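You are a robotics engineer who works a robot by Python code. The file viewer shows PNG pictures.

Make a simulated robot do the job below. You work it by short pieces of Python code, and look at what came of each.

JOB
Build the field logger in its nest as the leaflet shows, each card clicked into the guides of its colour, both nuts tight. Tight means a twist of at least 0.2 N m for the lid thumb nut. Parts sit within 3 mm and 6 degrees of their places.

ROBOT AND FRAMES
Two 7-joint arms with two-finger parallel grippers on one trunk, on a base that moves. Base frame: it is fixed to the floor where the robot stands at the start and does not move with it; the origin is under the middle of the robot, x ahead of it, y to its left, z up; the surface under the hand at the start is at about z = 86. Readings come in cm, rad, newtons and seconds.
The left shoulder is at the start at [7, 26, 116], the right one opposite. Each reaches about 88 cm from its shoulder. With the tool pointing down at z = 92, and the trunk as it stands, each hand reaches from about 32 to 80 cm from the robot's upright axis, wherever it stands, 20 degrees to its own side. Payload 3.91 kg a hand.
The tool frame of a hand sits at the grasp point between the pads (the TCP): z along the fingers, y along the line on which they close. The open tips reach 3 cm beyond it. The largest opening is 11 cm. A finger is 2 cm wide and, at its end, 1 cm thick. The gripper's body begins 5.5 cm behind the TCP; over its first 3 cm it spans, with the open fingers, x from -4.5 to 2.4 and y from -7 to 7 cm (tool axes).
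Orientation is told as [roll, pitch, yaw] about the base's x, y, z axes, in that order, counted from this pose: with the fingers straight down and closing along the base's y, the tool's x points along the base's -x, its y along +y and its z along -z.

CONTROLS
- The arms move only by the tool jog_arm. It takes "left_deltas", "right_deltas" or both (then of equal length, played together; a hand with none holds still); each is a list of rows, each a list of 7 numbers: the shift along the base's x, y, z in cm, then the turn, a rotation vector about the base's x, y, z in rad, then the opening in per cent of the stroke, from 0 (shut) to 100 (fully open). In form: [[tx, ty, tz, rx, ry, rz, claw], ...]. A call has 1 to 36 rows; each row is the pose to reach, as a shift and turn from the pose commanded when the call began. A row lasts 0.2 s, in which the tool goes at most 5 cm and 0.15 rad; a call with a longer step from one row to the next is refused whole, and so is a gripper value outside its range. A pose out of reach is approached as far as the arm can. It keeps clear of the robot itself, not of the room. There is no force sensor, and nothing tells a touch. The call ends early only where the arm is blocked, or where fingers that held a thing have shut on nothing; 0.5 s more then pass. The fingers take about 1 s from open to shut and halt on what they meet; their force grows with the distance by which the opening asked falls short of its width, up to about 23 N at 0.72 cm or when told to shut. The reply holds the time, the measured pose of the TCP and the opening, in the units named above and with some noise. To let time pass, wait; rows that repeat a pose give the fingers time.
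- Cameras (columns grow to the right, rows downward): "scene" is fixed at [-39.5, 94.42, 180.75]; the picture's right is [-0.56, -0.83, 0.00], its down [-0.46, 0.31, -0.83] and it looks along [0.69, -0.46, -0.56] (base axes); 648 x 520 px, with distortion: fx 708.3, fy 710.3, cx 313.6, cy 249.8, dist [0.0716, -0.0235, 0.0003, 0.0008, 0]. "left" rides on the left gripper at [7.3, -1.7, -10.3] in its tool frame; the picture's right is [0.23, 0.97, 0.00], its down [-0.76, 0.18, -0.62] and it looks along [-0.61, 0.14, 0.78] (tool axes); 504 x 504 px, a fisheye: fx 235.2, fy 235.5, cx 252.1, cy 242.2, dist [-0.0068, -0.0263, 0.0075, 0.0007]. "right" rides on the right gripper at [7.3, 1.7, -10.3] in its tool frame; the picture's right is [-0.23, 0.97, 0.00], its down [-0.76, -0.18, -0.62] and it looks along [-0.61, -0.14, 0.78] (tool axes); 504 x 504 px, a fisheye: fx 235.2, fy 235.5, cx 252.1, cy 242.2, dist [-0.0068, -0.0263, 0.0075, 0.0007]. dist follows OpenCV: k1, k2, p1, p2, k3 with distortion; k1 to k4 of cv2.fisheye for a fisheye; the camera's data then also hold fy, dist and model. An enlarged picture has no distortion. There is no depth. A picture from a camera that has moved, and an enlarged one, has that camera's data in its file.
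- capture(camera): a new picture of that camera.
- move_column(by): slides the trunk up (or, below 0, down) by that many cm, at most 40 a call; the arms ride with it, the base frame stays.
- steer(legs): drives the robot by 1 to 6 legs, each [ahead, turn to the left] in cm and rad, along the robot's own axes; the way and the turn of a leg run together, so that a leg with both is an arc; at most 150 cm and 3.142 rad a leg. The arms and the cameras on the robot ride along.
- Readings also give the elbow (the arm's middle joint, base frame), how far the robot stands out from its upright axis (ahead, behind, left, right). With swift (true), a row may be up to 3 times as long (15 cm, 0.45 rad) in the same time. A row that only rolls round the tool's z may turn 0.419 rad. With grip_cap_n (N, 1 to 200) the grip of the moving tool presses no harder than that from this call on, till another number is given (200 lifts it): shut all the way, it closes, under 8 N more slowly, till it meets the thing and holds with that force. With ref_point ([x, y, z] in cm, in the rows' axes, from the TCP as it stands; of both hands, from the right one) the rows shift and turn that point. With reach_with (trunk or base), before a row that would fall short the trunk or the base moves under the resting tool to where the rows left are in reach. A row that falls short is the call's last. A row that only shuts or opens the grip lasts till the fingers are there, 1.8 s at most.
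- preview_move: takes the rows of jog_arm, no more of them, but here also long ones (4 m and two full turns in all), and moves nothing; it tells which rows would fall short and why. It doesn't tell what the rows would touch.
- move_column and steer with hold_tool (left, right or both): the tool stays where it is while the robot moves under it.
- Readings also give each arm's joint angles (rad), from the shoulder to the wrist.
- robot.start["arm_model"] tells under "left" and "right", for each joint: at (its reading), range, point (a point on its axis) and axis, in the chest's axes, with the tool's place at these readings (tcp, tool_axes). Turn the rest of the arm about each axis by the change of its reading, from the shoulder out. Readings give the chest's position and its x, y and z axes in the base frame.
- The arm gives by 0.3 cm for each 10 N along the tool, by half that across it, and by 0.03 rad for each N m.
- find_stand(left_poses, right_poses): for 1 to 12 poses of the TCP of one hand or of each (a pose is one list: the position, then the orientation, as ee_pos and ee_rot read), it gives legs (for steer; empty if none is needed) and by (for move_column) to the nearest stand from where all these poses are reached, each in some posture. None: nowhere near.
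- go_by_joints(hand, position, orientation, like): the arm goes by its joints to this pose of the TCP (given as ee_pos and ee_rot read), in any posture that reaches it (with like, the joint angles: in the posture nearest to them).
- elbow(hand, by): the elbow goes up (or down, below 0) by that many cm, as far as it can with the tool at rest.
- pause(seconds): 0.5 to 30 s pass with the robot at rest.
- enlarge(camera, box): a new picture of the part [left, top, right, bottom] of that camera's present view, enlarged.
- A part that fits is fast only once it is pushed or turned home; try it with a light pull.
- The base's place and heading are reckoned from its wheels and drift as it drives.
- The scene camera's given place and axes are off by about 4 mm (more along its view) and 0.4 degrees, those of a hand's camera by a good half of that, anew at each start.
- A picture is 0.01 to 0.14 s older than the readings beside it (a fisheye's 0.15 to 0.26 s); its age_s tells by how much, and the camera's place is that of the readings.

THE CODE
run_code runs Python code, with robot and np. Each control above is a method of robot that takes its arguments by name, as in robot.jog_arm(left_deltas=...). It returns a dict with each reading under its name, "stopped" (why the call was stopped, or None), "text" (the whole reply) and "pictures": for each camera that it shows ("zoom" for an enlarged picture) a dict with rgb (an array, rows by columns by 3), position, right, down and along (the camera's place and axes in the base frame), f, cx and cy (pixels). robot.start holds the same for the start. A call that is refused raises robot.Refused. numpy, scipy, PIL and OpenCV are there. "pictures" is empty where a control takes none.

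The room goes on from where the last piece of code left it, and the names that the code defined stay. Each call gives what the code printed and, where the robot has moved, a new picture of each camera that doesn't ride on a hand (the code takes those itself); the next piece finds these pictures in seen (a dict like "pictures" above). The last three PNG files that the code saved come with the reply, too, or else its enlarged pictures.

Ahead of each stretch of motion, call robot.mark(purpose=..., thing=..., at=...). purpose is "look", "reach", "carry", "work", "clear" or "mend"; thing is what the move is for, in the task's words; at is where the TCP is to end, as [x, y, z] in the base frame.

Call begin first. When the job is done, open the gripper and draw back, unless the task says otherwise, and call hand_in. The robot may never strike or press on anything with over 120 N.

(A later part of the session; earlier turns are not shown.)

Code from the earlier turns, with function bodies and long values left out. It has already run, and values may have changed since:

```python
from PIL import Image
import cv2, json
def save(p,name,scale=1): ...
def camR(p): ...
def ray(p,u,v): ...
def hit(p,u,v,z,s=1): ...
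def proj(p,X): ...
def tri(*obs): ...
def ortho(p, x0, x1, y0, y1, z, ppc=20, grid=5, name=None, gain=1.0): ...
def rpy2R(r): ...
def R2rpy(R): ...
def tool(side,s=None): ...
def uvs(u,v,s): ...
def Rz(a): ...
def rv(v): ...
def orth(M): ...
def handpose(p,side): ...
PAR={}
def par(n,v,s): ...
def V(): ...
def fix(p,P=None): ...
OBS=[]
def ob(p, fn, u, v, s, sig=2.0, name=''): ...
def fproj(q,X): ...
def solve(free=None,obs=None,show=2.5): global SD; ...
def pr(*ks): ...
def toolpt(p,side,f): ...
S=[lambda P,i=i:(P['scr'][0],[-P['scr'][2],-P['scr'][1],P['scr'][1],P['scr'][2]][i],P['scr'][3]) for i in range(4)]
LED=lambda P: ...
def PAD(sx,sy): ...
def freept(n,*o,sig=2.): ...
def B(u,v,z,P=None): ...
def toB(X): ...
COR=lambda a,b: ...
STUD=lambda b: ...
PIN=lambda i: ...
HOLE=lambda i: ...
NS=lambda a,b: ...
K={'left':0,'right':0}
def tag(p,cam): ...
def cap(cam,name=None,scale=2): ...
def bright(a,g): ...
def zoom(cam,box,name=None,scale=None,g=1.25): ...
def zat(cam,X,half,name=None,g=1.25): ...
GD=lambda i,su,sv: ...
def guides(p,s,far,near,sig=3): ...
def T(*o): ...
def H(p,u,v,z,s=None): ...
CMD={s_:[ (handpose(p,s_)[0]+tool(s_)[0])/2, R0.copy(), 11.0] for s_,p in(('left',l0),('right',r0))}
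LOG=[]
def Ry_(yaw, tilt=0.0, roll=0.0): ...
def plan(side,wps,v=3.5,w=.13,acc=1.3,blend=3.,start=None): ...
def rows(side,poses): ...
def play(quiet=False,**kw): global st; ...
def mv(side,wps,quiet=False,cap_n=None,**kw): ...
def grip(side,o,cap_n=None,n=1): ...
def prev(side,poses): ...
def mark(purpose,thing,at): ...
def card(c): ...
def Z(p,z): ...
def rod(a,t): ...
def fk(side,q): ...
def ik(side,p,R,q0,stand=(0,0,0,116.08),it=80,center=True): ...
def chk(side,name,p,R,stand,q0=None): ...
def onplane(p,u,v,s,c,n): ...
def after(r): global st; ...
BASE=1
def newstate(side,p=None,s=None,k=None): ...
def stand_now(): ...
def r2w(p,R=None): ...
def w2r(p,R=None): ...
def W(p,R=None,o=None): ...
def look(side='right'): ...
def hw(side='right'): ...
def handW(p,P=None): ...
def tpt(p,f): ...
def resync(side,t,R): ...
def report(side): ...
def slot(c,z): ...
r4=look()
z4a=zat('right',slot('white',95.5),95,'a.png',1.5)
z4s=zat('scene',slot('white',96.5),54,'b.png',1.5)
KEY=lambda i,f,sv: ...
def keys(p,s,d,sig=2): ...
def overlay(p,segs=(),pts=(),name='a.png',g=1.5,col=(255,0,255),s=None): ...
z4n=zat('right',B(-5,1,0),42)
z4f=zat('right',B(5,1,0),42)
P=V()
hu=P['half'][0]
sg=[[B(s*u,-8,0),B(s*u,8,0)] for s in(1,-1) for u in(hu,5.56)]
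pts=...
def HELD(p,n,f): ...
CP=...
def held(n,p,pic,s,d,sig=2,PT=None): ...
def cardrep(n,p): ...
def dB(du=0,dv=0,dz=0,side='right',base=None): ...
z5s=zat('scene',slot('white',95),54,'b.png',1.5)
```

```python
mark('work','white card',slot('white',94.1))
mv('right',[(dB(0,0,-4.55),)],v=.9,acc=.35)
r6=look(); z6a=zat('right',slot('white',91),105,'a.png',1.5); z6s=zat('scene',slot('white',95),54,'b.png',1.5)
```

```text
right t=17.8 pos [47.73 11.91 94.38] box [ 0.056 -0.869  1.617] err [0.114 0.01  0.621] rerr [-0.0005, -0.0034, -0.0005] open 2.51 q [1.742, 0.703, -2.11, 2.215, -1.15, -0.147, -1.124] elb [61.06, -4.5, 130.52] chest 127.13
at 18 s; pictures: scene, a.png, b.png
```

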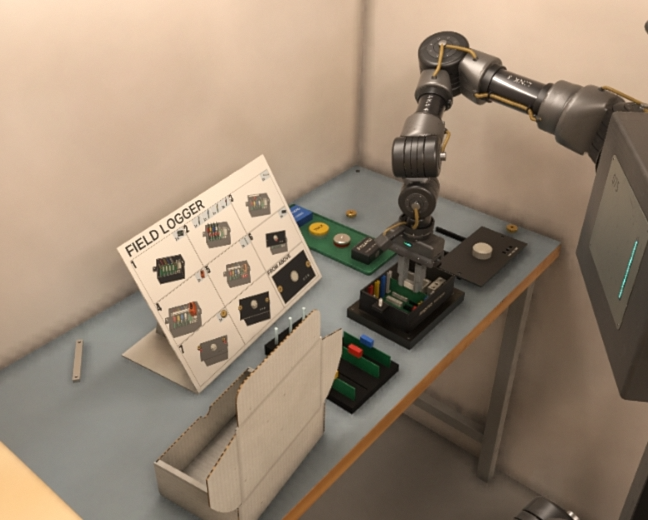

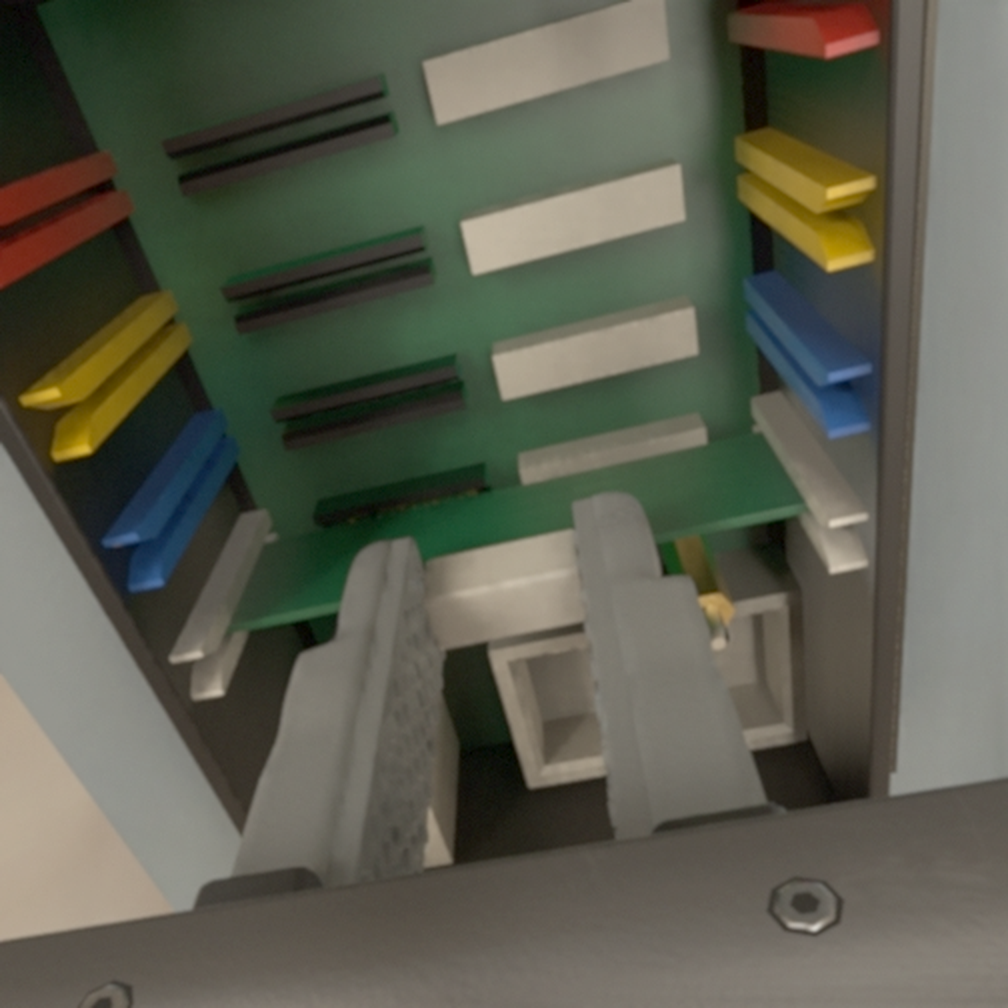

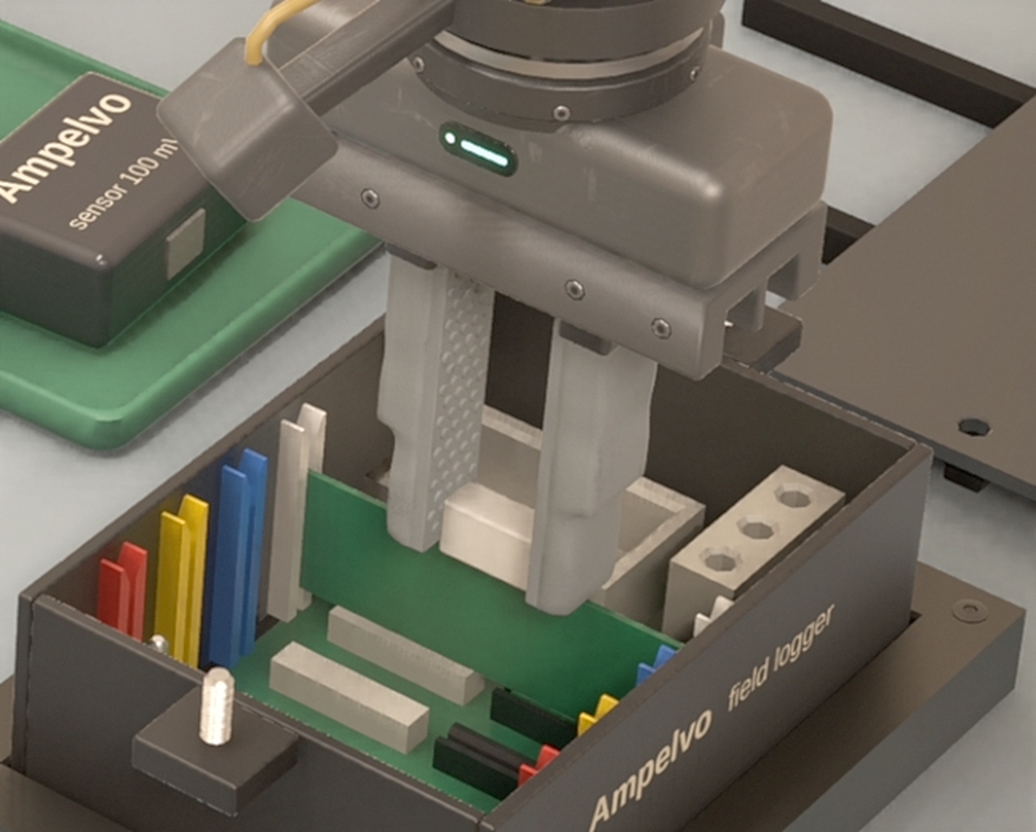

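```python
def onv(p,u,v,vv,s=None):
    s=s or (1.6 if p['cam']=='scene' else 2)
    return toB(onplane(p,u,v,s,B(0,vv,0),Rz(PAR['box'][0][3])[:,1]))
def onu(p,u,v,uu,s=None):
    s=s or (1.6 if p['cam']=='scene' else 2)
    return toB(onplane(p,u,v,s,B(uu,0,0),Rz(PAR['box'][0][3])[:,0]))
for uv in [(302,586),(490,682),(309,471),(380,506)]: print(onv(z6s,*uv,-.86))
z6t=zat('scene',B(1,-1,-4.5),20,'a.png',1.7); z6b=zat('right',B(0,-1,-4.9),42,'b.png',1.7)
```

```text
[ 4.963 -0.86  -4.767]
[-0.031 -0.86  -4.908]
[ 5.013 -0.86  -1.633]
[ 3.131 -0.86  -1.674]
at 18 s; pictures: a.png, b.png
```

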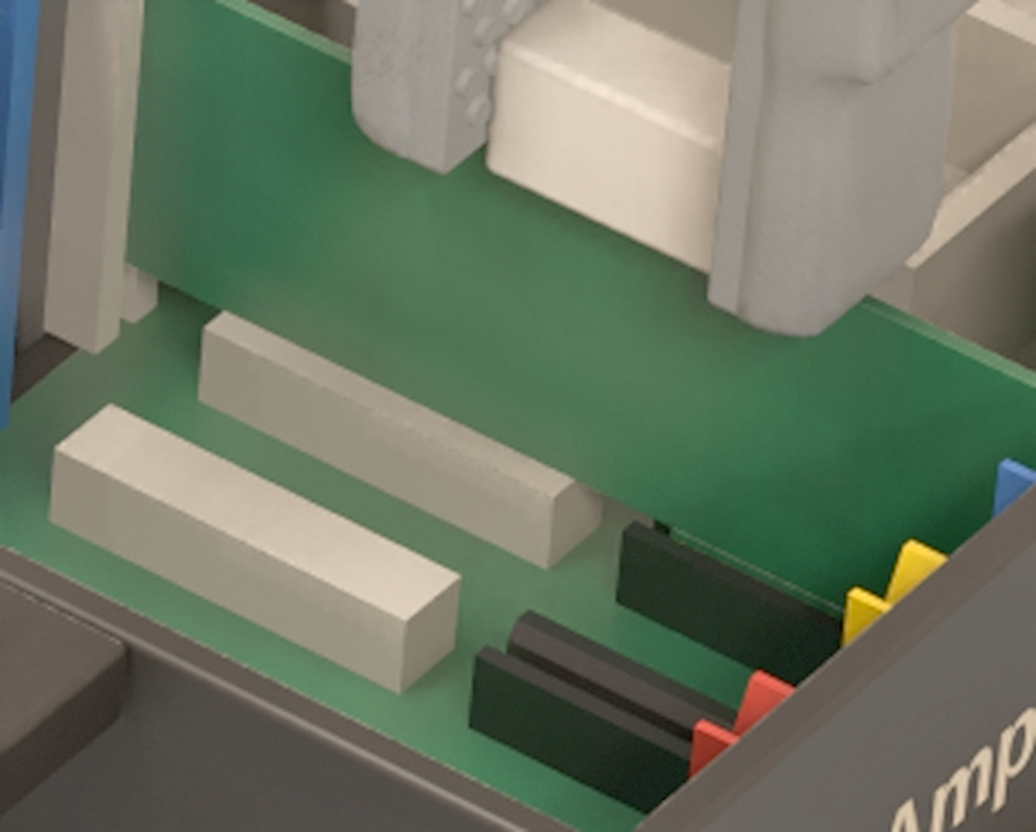

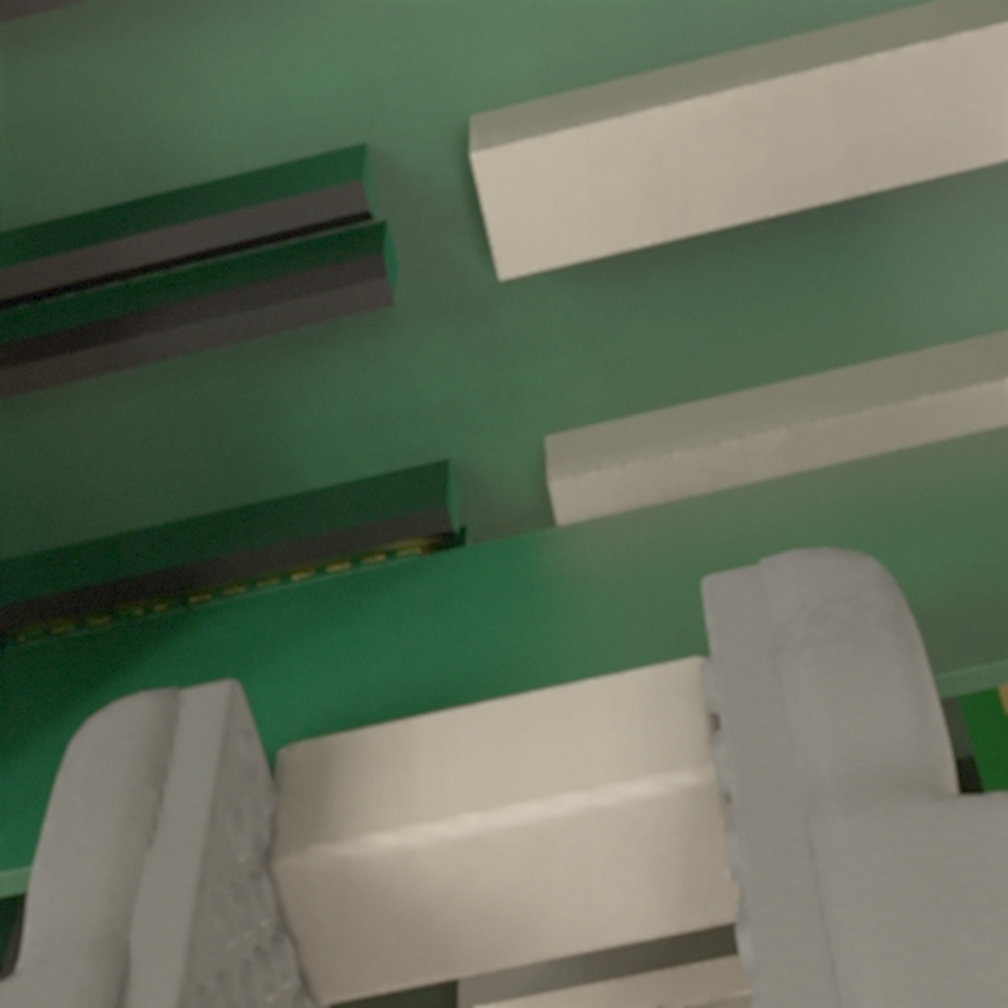

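```python
c=CMD['right'];play(right=[(dB(0,0,dz),c[1],0) for dz in(-.25,-.25,.3,.75)])
r7=look(); z7s=zat('scene',slot('white',95),54,'a.png',1.5); z7t=zat('scene',B(1,-1,-4.5),20,'b.png',1.7)
def shift(a,b,box,s=1.6,m=12):
    x0,y0,x1,y1=[int(v/s) for v in box]
    A=a['rgb'][y0:y1,x0:x1]; Bq=b['rgb'][y0-m:y1+m,x0-m:x1+m]
    r=cv2.matchTemplate(Bq,A,cv2.TM_CCOEFF_NORMED); _,mx,_,(i,j)=cv2.minMaxLoc(r)
    f=lambda l,c,rr:0.5*(l-rr)/(l-2*c+rr)
    di=f(r[j,i-1],r[j,i],r[j,i+1]) if 0<i<2*m else 0; dj=f(r[j-1,i],r[j,i],r[j+1,i]) if 0<j<2*m else 0
    return np.round([(i+di-m)-(b['cx']-a['cx']),(j+dj-m)-(b['cy']-a['cy']),mx],2)
print('guides',shift(z6s,z7s,(90,440,270,760)),'nest',shift(z6s,z7s,(940,590,1000,640)),'tab',shift(z6s,z7s,(445,480,530,590)),'px/cm',z6s['f']/147*.8)
```

```text
right t=18.8 pos [47.75 11.93 94.4 ] box [ 0.08  -0.855  1.637] err [ 0.133  0.031 -0.109] rerr [-0.003, -0.002, -0.0005] open 2.51 q [1.744, 0.703, -2.107, 2.22, -1.154, -0.143, -1.117] elb [61.08, -4.09, 130.87] chest 127.09
guides [-0.02 -0.01  1.  ] nest [ 0.03 -0.05  0.99] tab [-0.17  0.14  1.  ] px/cm 23.23700680272109
at 19 s; pictures: scene, a.png, b.png
```

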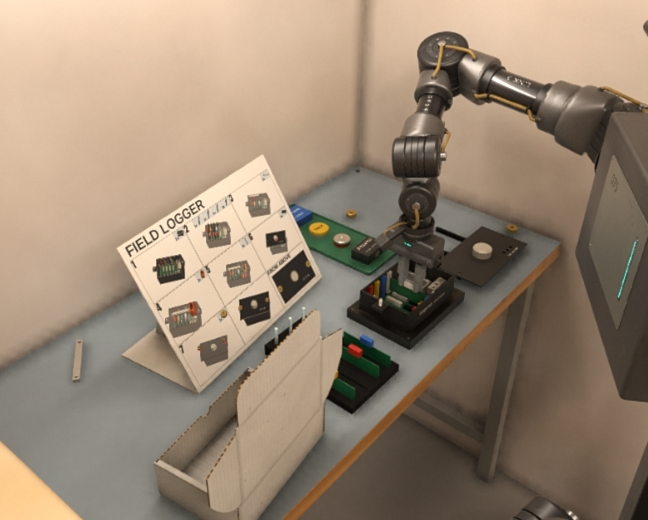

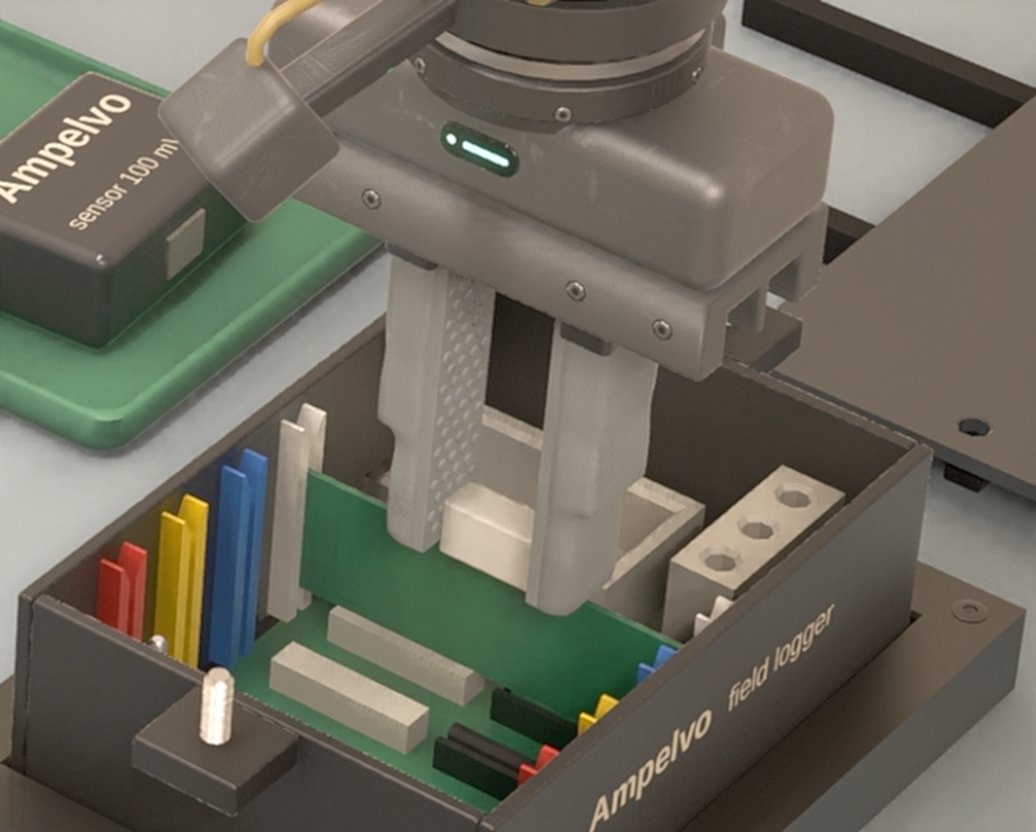

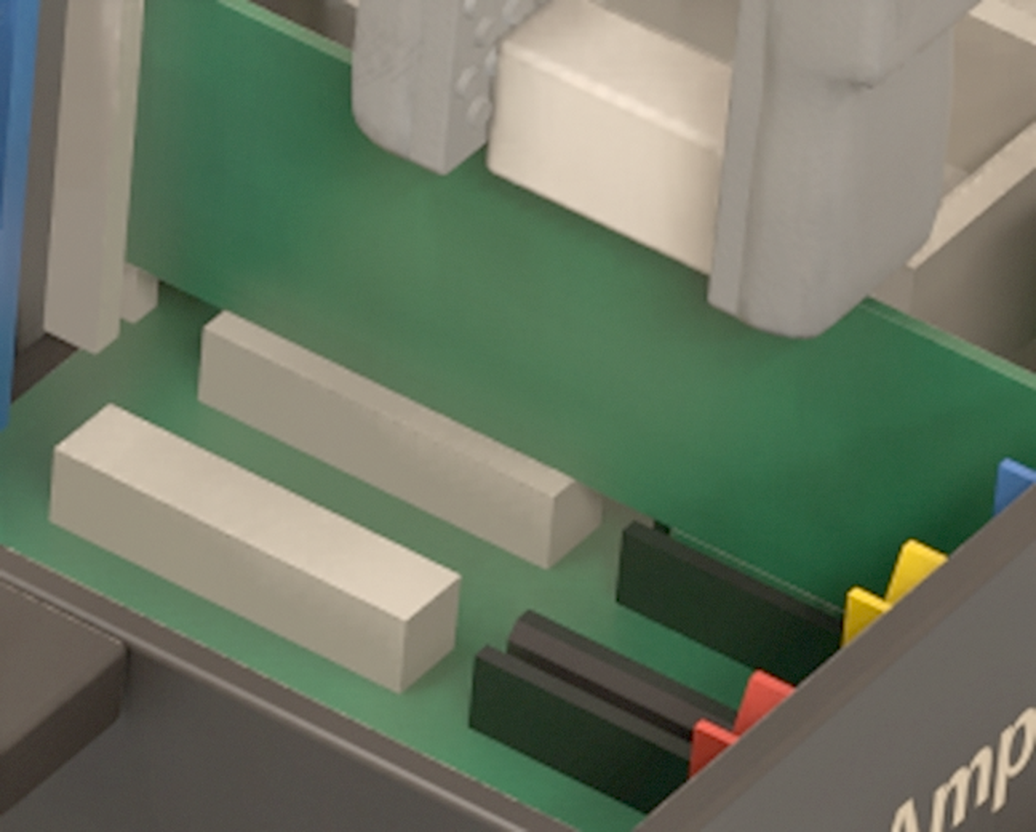

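```python
c=CMD['right'];play(right=[(dB(0,0,.2),c[1],0)])
r8=look(); z8s=zat('scene',slot('white',95),54); z8t=zat('scene',B(1,-1,-4.5),20,'b.png',1.7)
print('guides',shift(z6s,z8s,(90,440,270,760)),'nest',shift(z6s,z8s,(940,590,1000,640)),'tab',shift(z6s,z8s,(445,480,530,590)))
print('case since start',shift(z5s,z8s,(90,440,270,760)))
```

```text
right t=19.2 pos [47.65 11.86 94.52] box [-0.035 -0.896  1.757] err [ 0.033 -0.039 -0.189] rerr [-0.0042, -0.0013, -0.0015] open 2.51 q [1.747, 0.703, -2.105, 2.22, -1.157, -0.136, -1.117] elb [61.04, -4.32, 130.98] chest 127.13
guides [-3.03 -2.51  0.96] nest [ 0.03 -0.04  0.99] tab [-1.78 -4.96  0.99]
case since start [-4.2  -1.82  0.96]
at 19 s; pictures: scene, b.png
```

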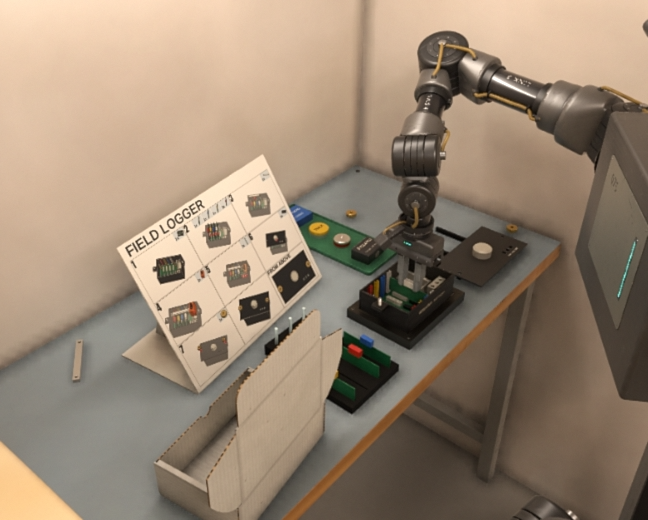

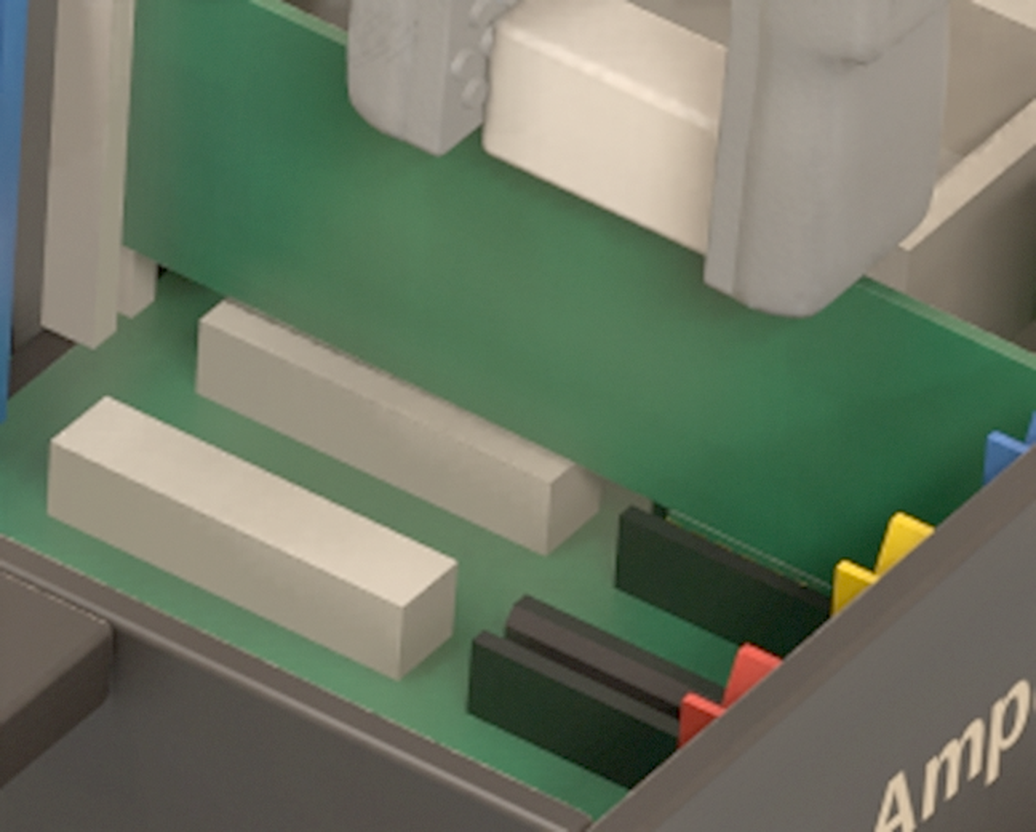

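```python
for i,l in enumerate(LOG):
    if l[0]: print(i,l[0]['right'][0])
GW=LOG[3][0]['right'][0].copy(); SW=LOG[5][0]['right'][0].copy(); RCc=CMD['right'][1].copy()
c=CMD['right']
mark('work','white card',slot('white',94.3))
play(right=[(Z(SW,94.3),RCc,0),(Z(SW,93.85),RCc,0)],quiet=True)
def gcard(cn,dv=-.1):
    d=toB(card(cn))-toB(card('white')); return dB(d[0],d[1]+dv,0,base=GW)
def fetch(cn,dv=-.1):
    g=gcard(cn,dv); s=CMD['right'][0]
    mark('reach',cn+' card',Z(card(cn),93.4))
    p=[(s,RCc,4.0)]+plan('right',[(Z(s,99.2),None,4.0),(Z(g,99.2),),(g,)],blend=[2.4,2.8],v=3.6,acc=1.1)
    p.append((g,RCc,0)); play(right=p)
fetch('blue')
r9=look(); z9a=zat('right',Z(card('blue'),90.5),95,'a.png',1.4); z9s=zat('scene',slot('white',95),54,'b.png',1.5); z9t=zat('scene',B(1,-1,-4.5),20,'c.png',1.7)
print('guides',shift(z5s,z9s,(90,440,270,760)),'studR',shift(z5s,z9s,(690,240,790,350)))
```

```text
2 [37.756 36.027 95.997]
3 [37.754 36.186 93.312]
4 [ 47.669  11.711 100.559]
5 [47.617 11.896 98.309]
6 [47.616 11.9   93.759]
7 [47.617 11.899 94.509]
8 [47.617 11.899 94.709]
right t=23.6 pos [39.69 29.37 93.29] box [-3.026 18.104  0.511] err [-0.042  0.204 -0.015] rerr [0.0035, 0.0009, -0.0005] open 2.52 q [1.681, 0.208, -2.018, 1.784, -1.133, 0.017, -1.014] elb [52.78, 12.28, 129.69] chest 127.0
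guides [-4.59  9.85  0.21] studR [-2.1   0.2   0.98]
at 24 s; pictures: scene, a.png, b.png, c.png
```

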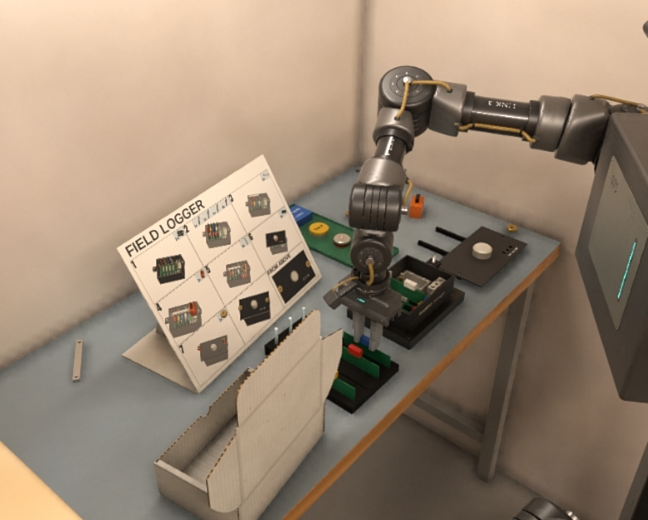

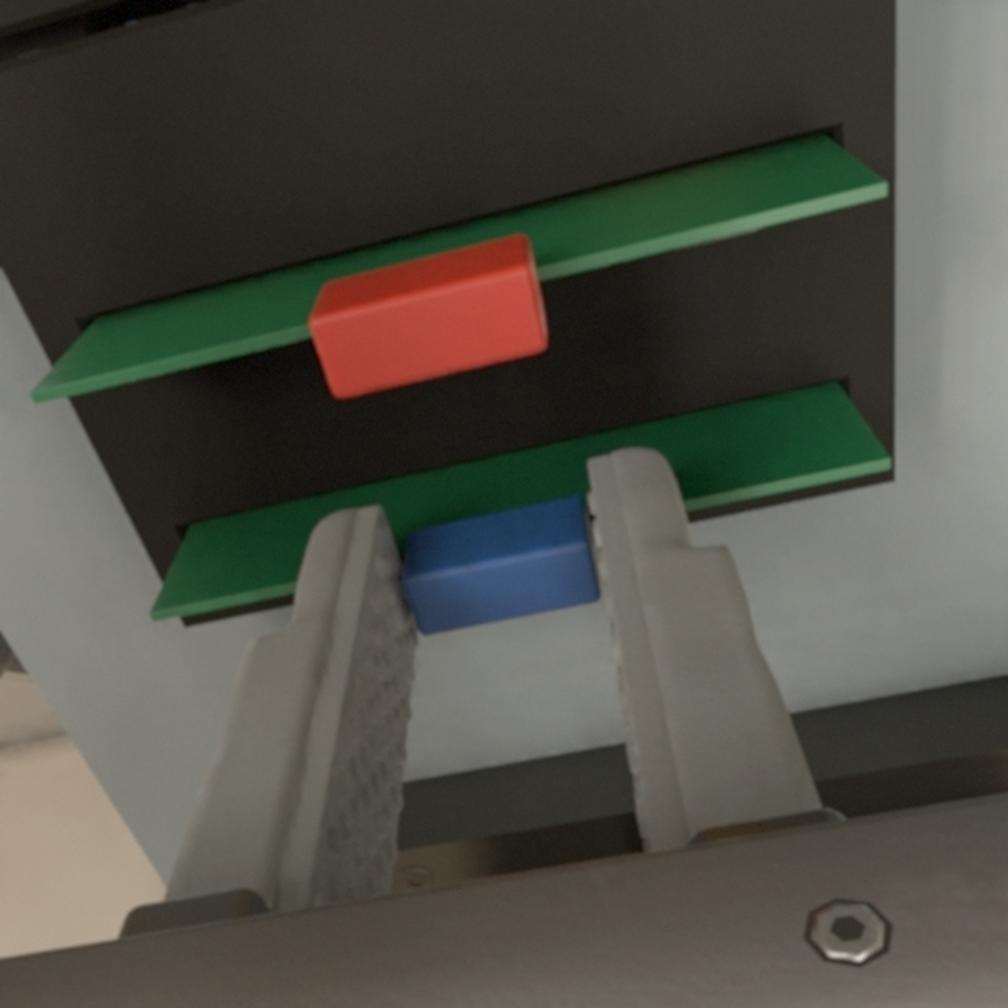

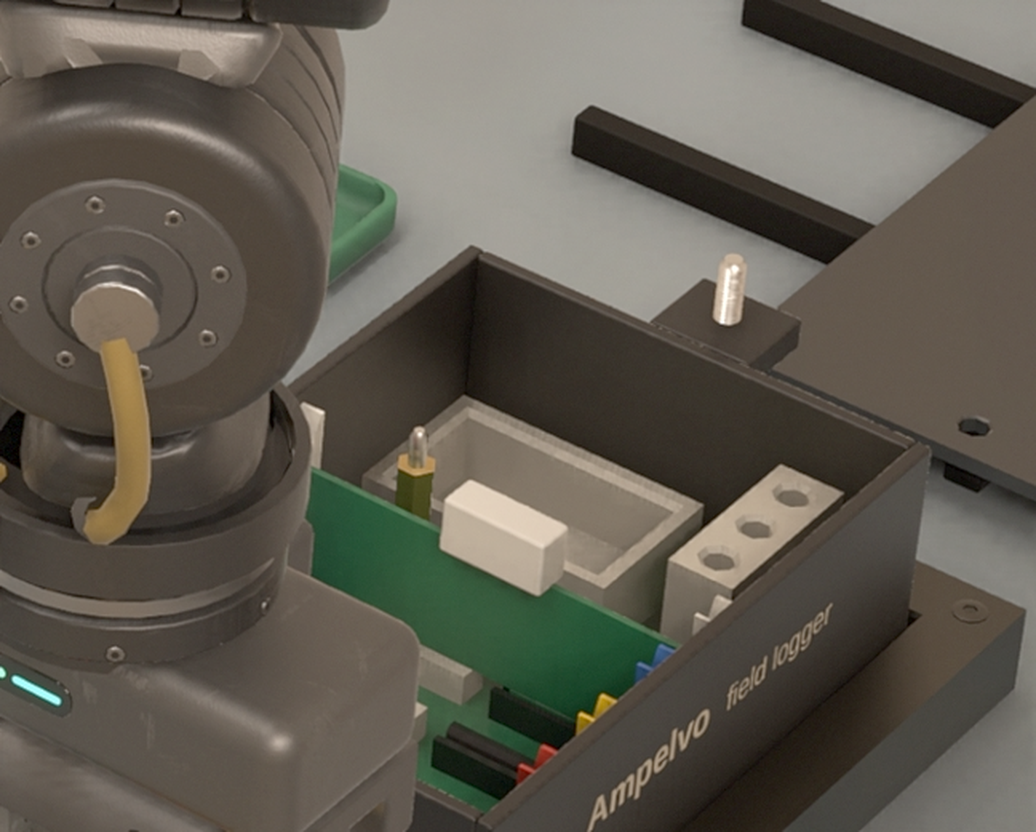

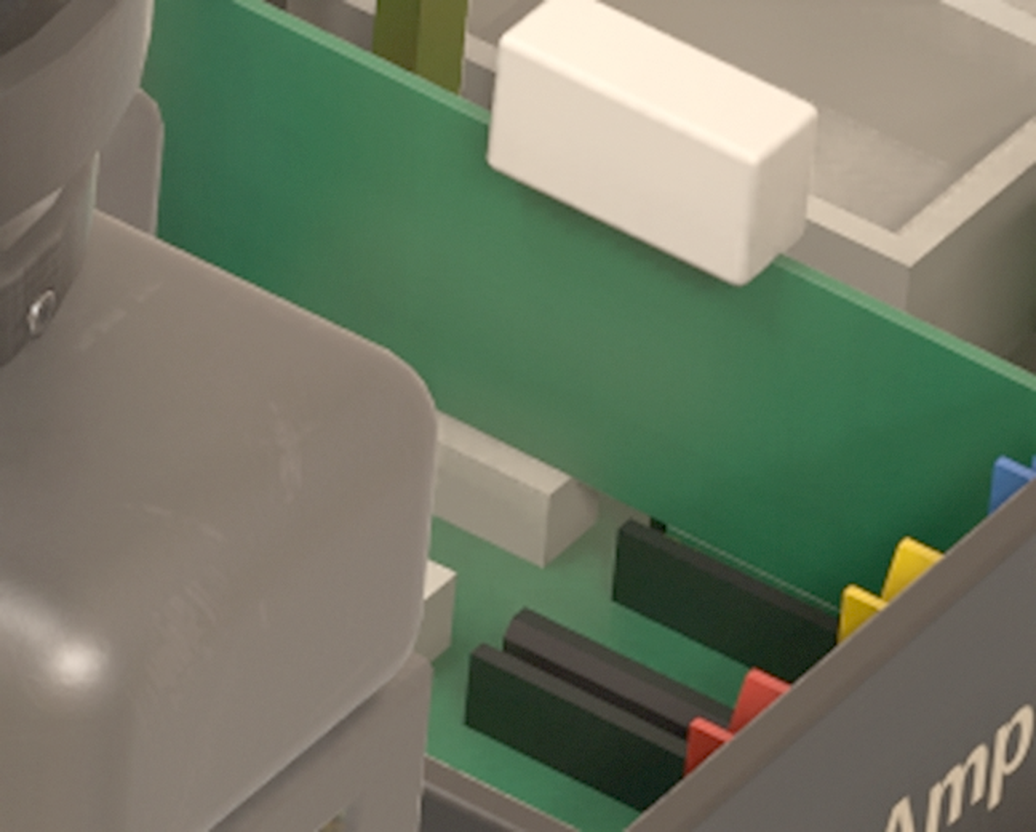

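```python
EP=[0]
def freeze():
    # old observations keep the case where it then stood
    n='box_%d'%len(EP); PAR[n]=[a.copy() for a in PAR['box']]
    for i in range(EP[-1],len(OBS)):
        o=OBS[i]; OBS[i]=(o[0],(lambda fn,n:(lambda P:fn({**P,'box':P[n]})))(o[1],n))+o[2:]
    EP.append(len(OBS)); PAR['box'][1]=PAR['box'][0].copy(); PAR['box'][2]=np.array([.1,.1,.003,.01])
freeze(); BOX0=PAR['box'][0].copy(); P0=V()
CASEPT=dict(studL=B(0,9.65,.9),studR=B(0,-9.65,.9),gRed=B(5.2,5.2,-.7),gYel=B(5.2,2.6,-.8),holes=B(-3.6,-6.9,-1.6),cNR=B(-5.8,-8.3,-.3),cFL=B(5.7,8.3,-.3),txt=B(-5.87,-1.5,-2.2),gN=B(-5.2,3.4,-.4))
def match(a,b,Xa,Xb=None,h=20,m=12):
    ua=proj(fix(a),Xa)[0]; ub=proj(fix(b),Xa if Xb is None else Xb)[0]; sc=a['f']/b['f']
    def patch(p,c,hh,s):
        M=np.array([[s,0,c[0]-hh*s],[0,s,c[1]-hh*s]]); return cv2.warpAffine(p['rgb'].astype(np.float32),M,(2*hh+1,2*hh+1),flags=cv2.INTER_CUBIC|cv2.WARP_INVERSE_MAP)
    r=cv2.matchTemplate(patch(b,ub,h+m,1),patch(a,ua,h,sc),cv2.TM_CCOEFF_NORMED); _,mx,_,(i,j)=cv2.minMaxLoc(r)
    f=lambda l,c,rr:0.5*(l-rr)/(l-2*c+rr)
    if not(0<i<2*m and 0<j<2*m): return ub,0
    return ub+[i+f(r[j,i-1],r[j,i],r[j,i+1])-m,j+f(r[j-1,i],r[j,i],r[j+1,i])-m],mx
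def trackcase(z,thr=.9):
    used=[]
    for n,X in CASEPT.items():
        uv,mx=match(z5s,z,X)
        if mx>thr:
            xb=(X-BOX0[:3])@Rz(BOX0[3]); ob(z,lambda P,xb=xb:B(*xb,P),*uv,1,.35,n); used.append(n)
    print('case points',used)
def local(*extra):
    solve(free={'box','n_right%d'%K['right'],*extra},obs=OBS[EP[-1]:])
    b=PAR['box'][0];print('case moved',(b[:3]-BOX0[:3])@Rz(BOX0[3]),round(b[3]-BOX0[3],4))
trackcase(z9s);local();freeze()
def carry(cn,dv=0):
    i=['white','blue','yellow','red'].index(cn); g=CMD['right'][0]
    old=BOX0[:3]+Rz(BOX0[3])@[0,-.988,0]; d=(slot(cn,0)-old)@Rz(BOX0[3])
    h=Z(dB(d[0],d[1]+dv,0,base=SW),99.4)
    mark('carry',cn+' card',slot(cn,94.3))
    p=plan('right',[(Z(g,102.3),),(Z(h,102.3),),(Z(h,99.4),)],blend=[2.5,1.4],v=3.2,acc=1.0)
    play(right=p)
carry('blue',.02)
r10=look(); z10a=zat('right',slot('blue',94.5),95,'a.png',1.5); z10s=zat('scene',slot('white',95),54,'b.png',1.5)
```

```text
case points ['studR', 'holes', 'cNR', 'txt', 'gN']
rms 0.6126674695305735
case moved [0.05 0.05 0.  ] 0.0
right t=26.5 pos [47.13 14.23 99.25] box [0.048 1.481 6.485] err [ 0.069  0.143 -0.15 ] rerr [-0.0025, -0.0039, -0.0005] open 2.5 q [1.845, 0.661, -2.039, 2.231, -1.21, -0.009, -1.052] elb [60.25, -3.17, 134.16] chest 127.06
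at 27 s; pictures: scene, a.png, b.png
```

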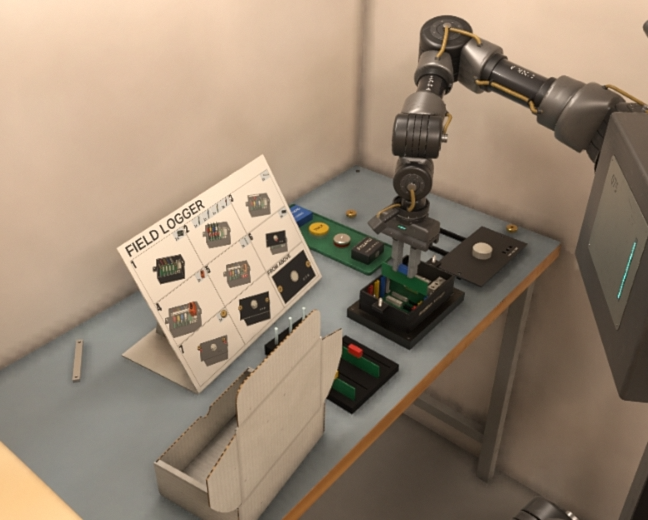

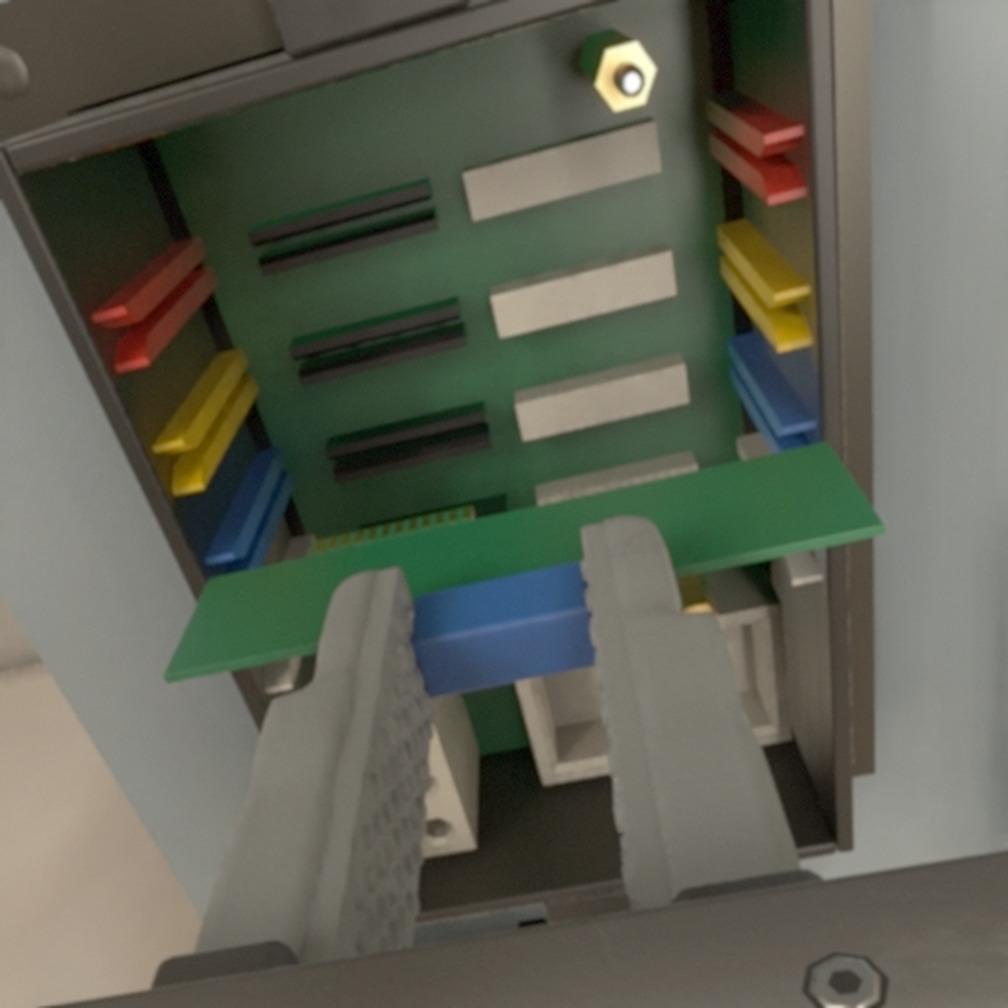

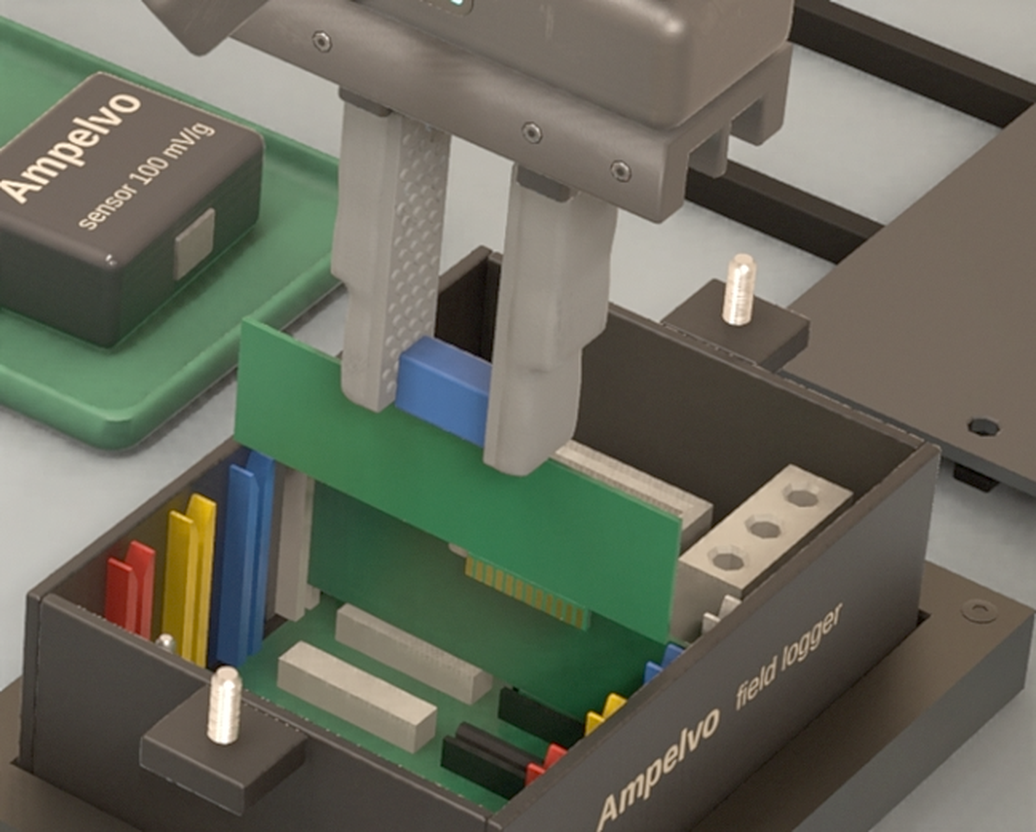

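```python
trackcase(z10s)
keys(z10a,2,{0:[(462,172),(473,222),(656,122),(661,173)],1:[(490,292),(499,338),(673,250),(677,296)],2:[(514,401),(523,442),(686,363),(690,404)]})
ob(z10a,PIN(0),630,81,2)
for f,uv in [(S[0],(620,171)),(S[1],(532,132)),(S[2],(322,41))]: ob(z10s,tpt(r10,f),*uv,1.6,2,'tool')
par('hb',[-.1,0,3.1,0,0,0],np.array([.15,.03,.15,.01,.03,.01]))
held('hb',r10,z10a,2,dict(botN=(208,579),botF=(825,441),topN=(165,677),topF=(884,524),tongN=(313,542),tongF=(474,506)))
held('hb',r10,z10s,1.6,dict(botN=(666,641),botF=(233,441),topN=(678,519),topF=(242,319),tongN=(586,628),tongF=(465,573)))
local('hb');pr('hb');cardrep('hb',r10);print(toB(slot('blue',90)))
```

```text
case points ['studL', 'studR', 'gRed', 'gYel', 'holes', 'cNR', 'cFL', 'txt', 'gN']
rms 0.6189791156108725
case moved [0.05  0.055 0.   ] 0.0001
hb [-0.1159, 0.0121, 2.991, 0.0058, 0.0058, -0.0013] +- [0.0243, 0.016, 0.0295, 0.0041, 0.0072, 0.0033]
botN [-5.346  1.471  0.344]
botF [5.579 1.481 0.315]
topN [-5.338  1.461  3.464]
topF [5.588 1.472 3.435]
hand [0.104 1.591 6.44 ] 99.25040852075456 [ 0.003 -0.003 -1.291] cmd [-0.057  1.357  6.635]
[-0.     1.202 -2.81 ]
at 27 s; pictures: none, as the robot has not moved
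```

```python
za=zat('scene',slot('white',95),54)
X=tpt(r10,S[1])(V());uv,mx=match(z10s,za,X);print('settled?',uv-proj(fix(za),X)[0],mx)
def retrack(refs,newp,pairs):
    pass
c=CMD['right'];play(right=[(dB(-.06,-.15,-.03),c[1],0),(dB(-.1,-.24,-.1),c[1],0)])
r11=look(); z11a=zat('right',slot('blue',94.5),95,'a.png',1.5); z11s=zat('scene',slot('white',95),54,'b.png',1.5)
def follow(oldpics,newpics,oldp,newp,h=9,m=10,thr=.8):
    # carry the observations of the last state over to the new pictures by matching
    P=V();n=0
    for o in list(OBS[EP[-1]:]):
        for a,b in zip(oldpics,newpics):
            if o[0] is a:
                fn=o[1]
                if fn.__qualname__.startswith('tpt'):
                    cl=dict(zip(fn.__code__.co_freevars,[c.cell_contents for c in fn.__closure__])); fn2=tpt(newp,cl['f'])
                else: fn2=fn
                uv,mx=match(a,b,fn(P),fn2(P),h,m)
                if mx>thr: OBS.append((b,fn2,uv+(o[2]-proj(fix(a),fn(P))[0])*b['f']/a['f'],o[3],o[4]));n+=1
    print('followed',n)
follow([z10a,z10s],[z11a,z11s],r10,r11);local();cardrep('hb',r11)
```

```text
settled? [-0.011  0.017] 0.9985290169715881
right t=27.1 pos [47.07 13.94 99.27] box [-0.087  1.213  6.505] err [ 0.041  0.111 -0.03 ] rerr [-0.0005, -0.0034, -0.0005] open 2.5 q [1.848, 0.667, -2.039, 2.238, -1.211, -0.009, -1.051] elb [60.57, -3.2, 134.45] chest 127.06
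followed 30
rms 0.7899135002322136
  big right 13 key21-1 [ 0.257 -2.62 ]
case moved [0.049 0.054 0.   ] 0.0001
botN [-5.425  1.389  0.473]
botF [5.501 1.398 0.456]
topN [-5.42   1.37   3.594]
topF [5.506 1.379 3.576]
hand [0.018 1.49  6.576] 99.38583825949524 [ 0.004  0.    -1.291] cmd [-0.156  1.118  6.535]
at 27 s; pictures: scene, a.png, b.png
```

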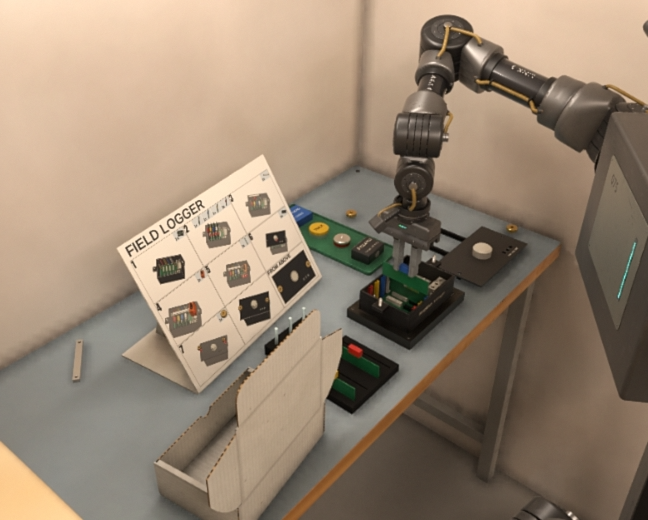

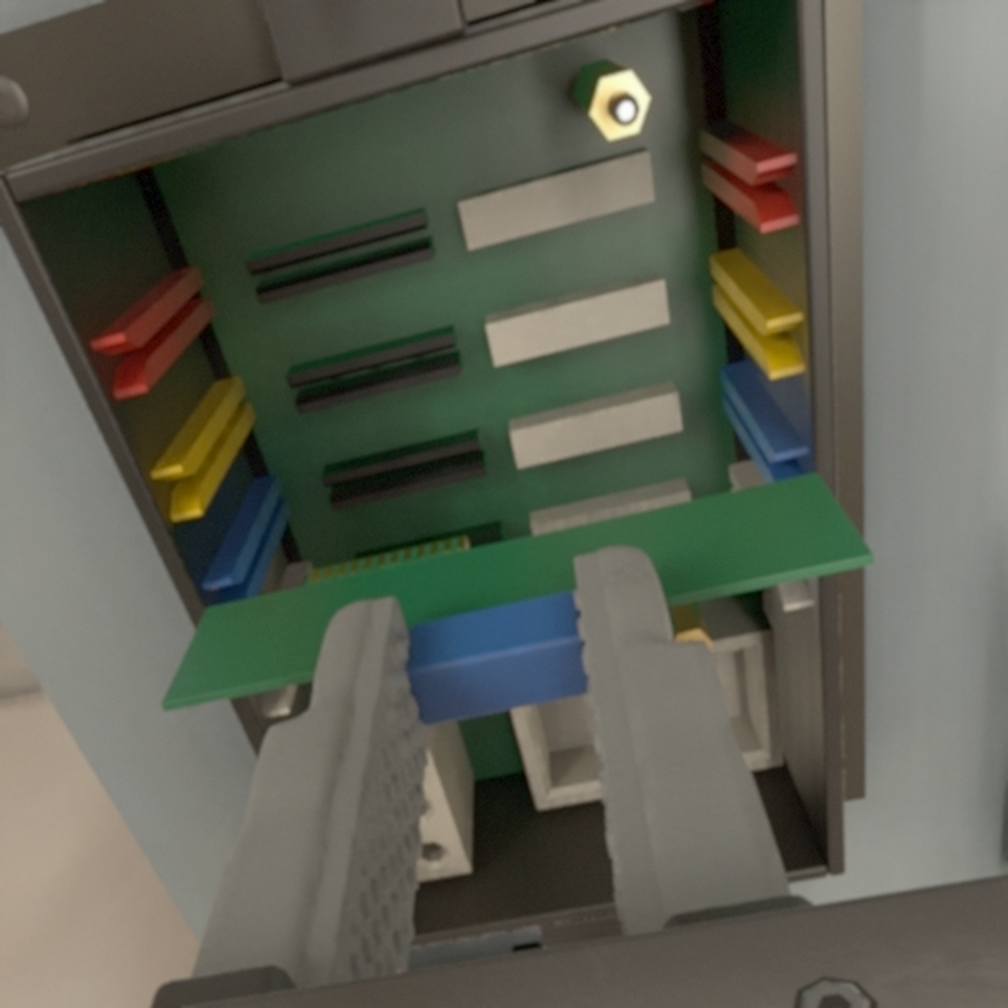

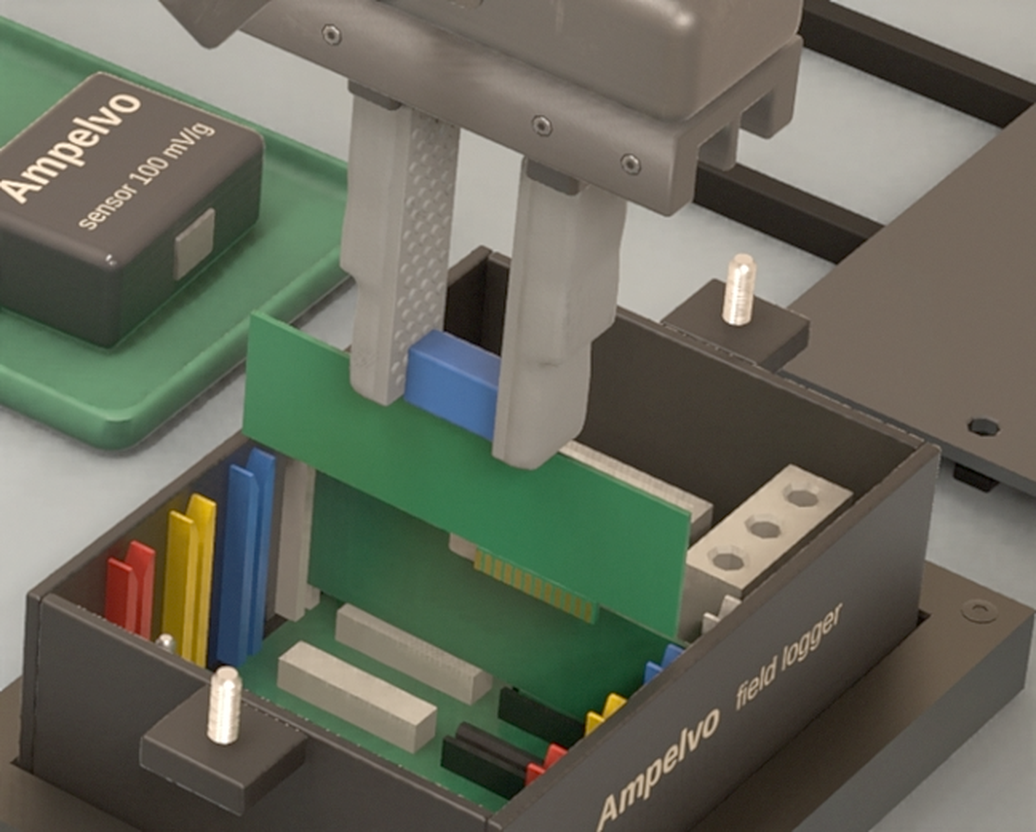

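```python
print(r11['age_s'],z11s['age_s'])
def insert(cn,zp,du=0,dv=0):
    mark('work',cn+' card',slot(cn,94.2))
    s=dB(du,dv,0); c=CMD['right']
    p=plan('right',([(Z(s,s[2]-.25),)] if (du or dv) else [])+[(Z(s,zp),)],v=.9,acc=.22,blend=.15)
    play(right=p)
insert('blue',93.4)
r12=look(); z12s=zat('scene',slot('white',95),54,'a.png',1.5); z12t=zat('scene',B(1,1.2,-4.5),20,'b.png',1.7)
```

```text
0.221 0.089
right t=29.7 pos [46.99 13.88 94.17] box [-0.18   1.173  1.405] err [-0.039  0.051  0.77 ] rerr [-0.0044, -0.0044, 0.0016] open 2.5 q [1.714, 0.654, -2.066, 2.171, -1.171, -0.129, -1.108] elb [61.0, -2.44, 130.23] chest 127.04
at 30 s; pictures: scene, a.png, b.png
```

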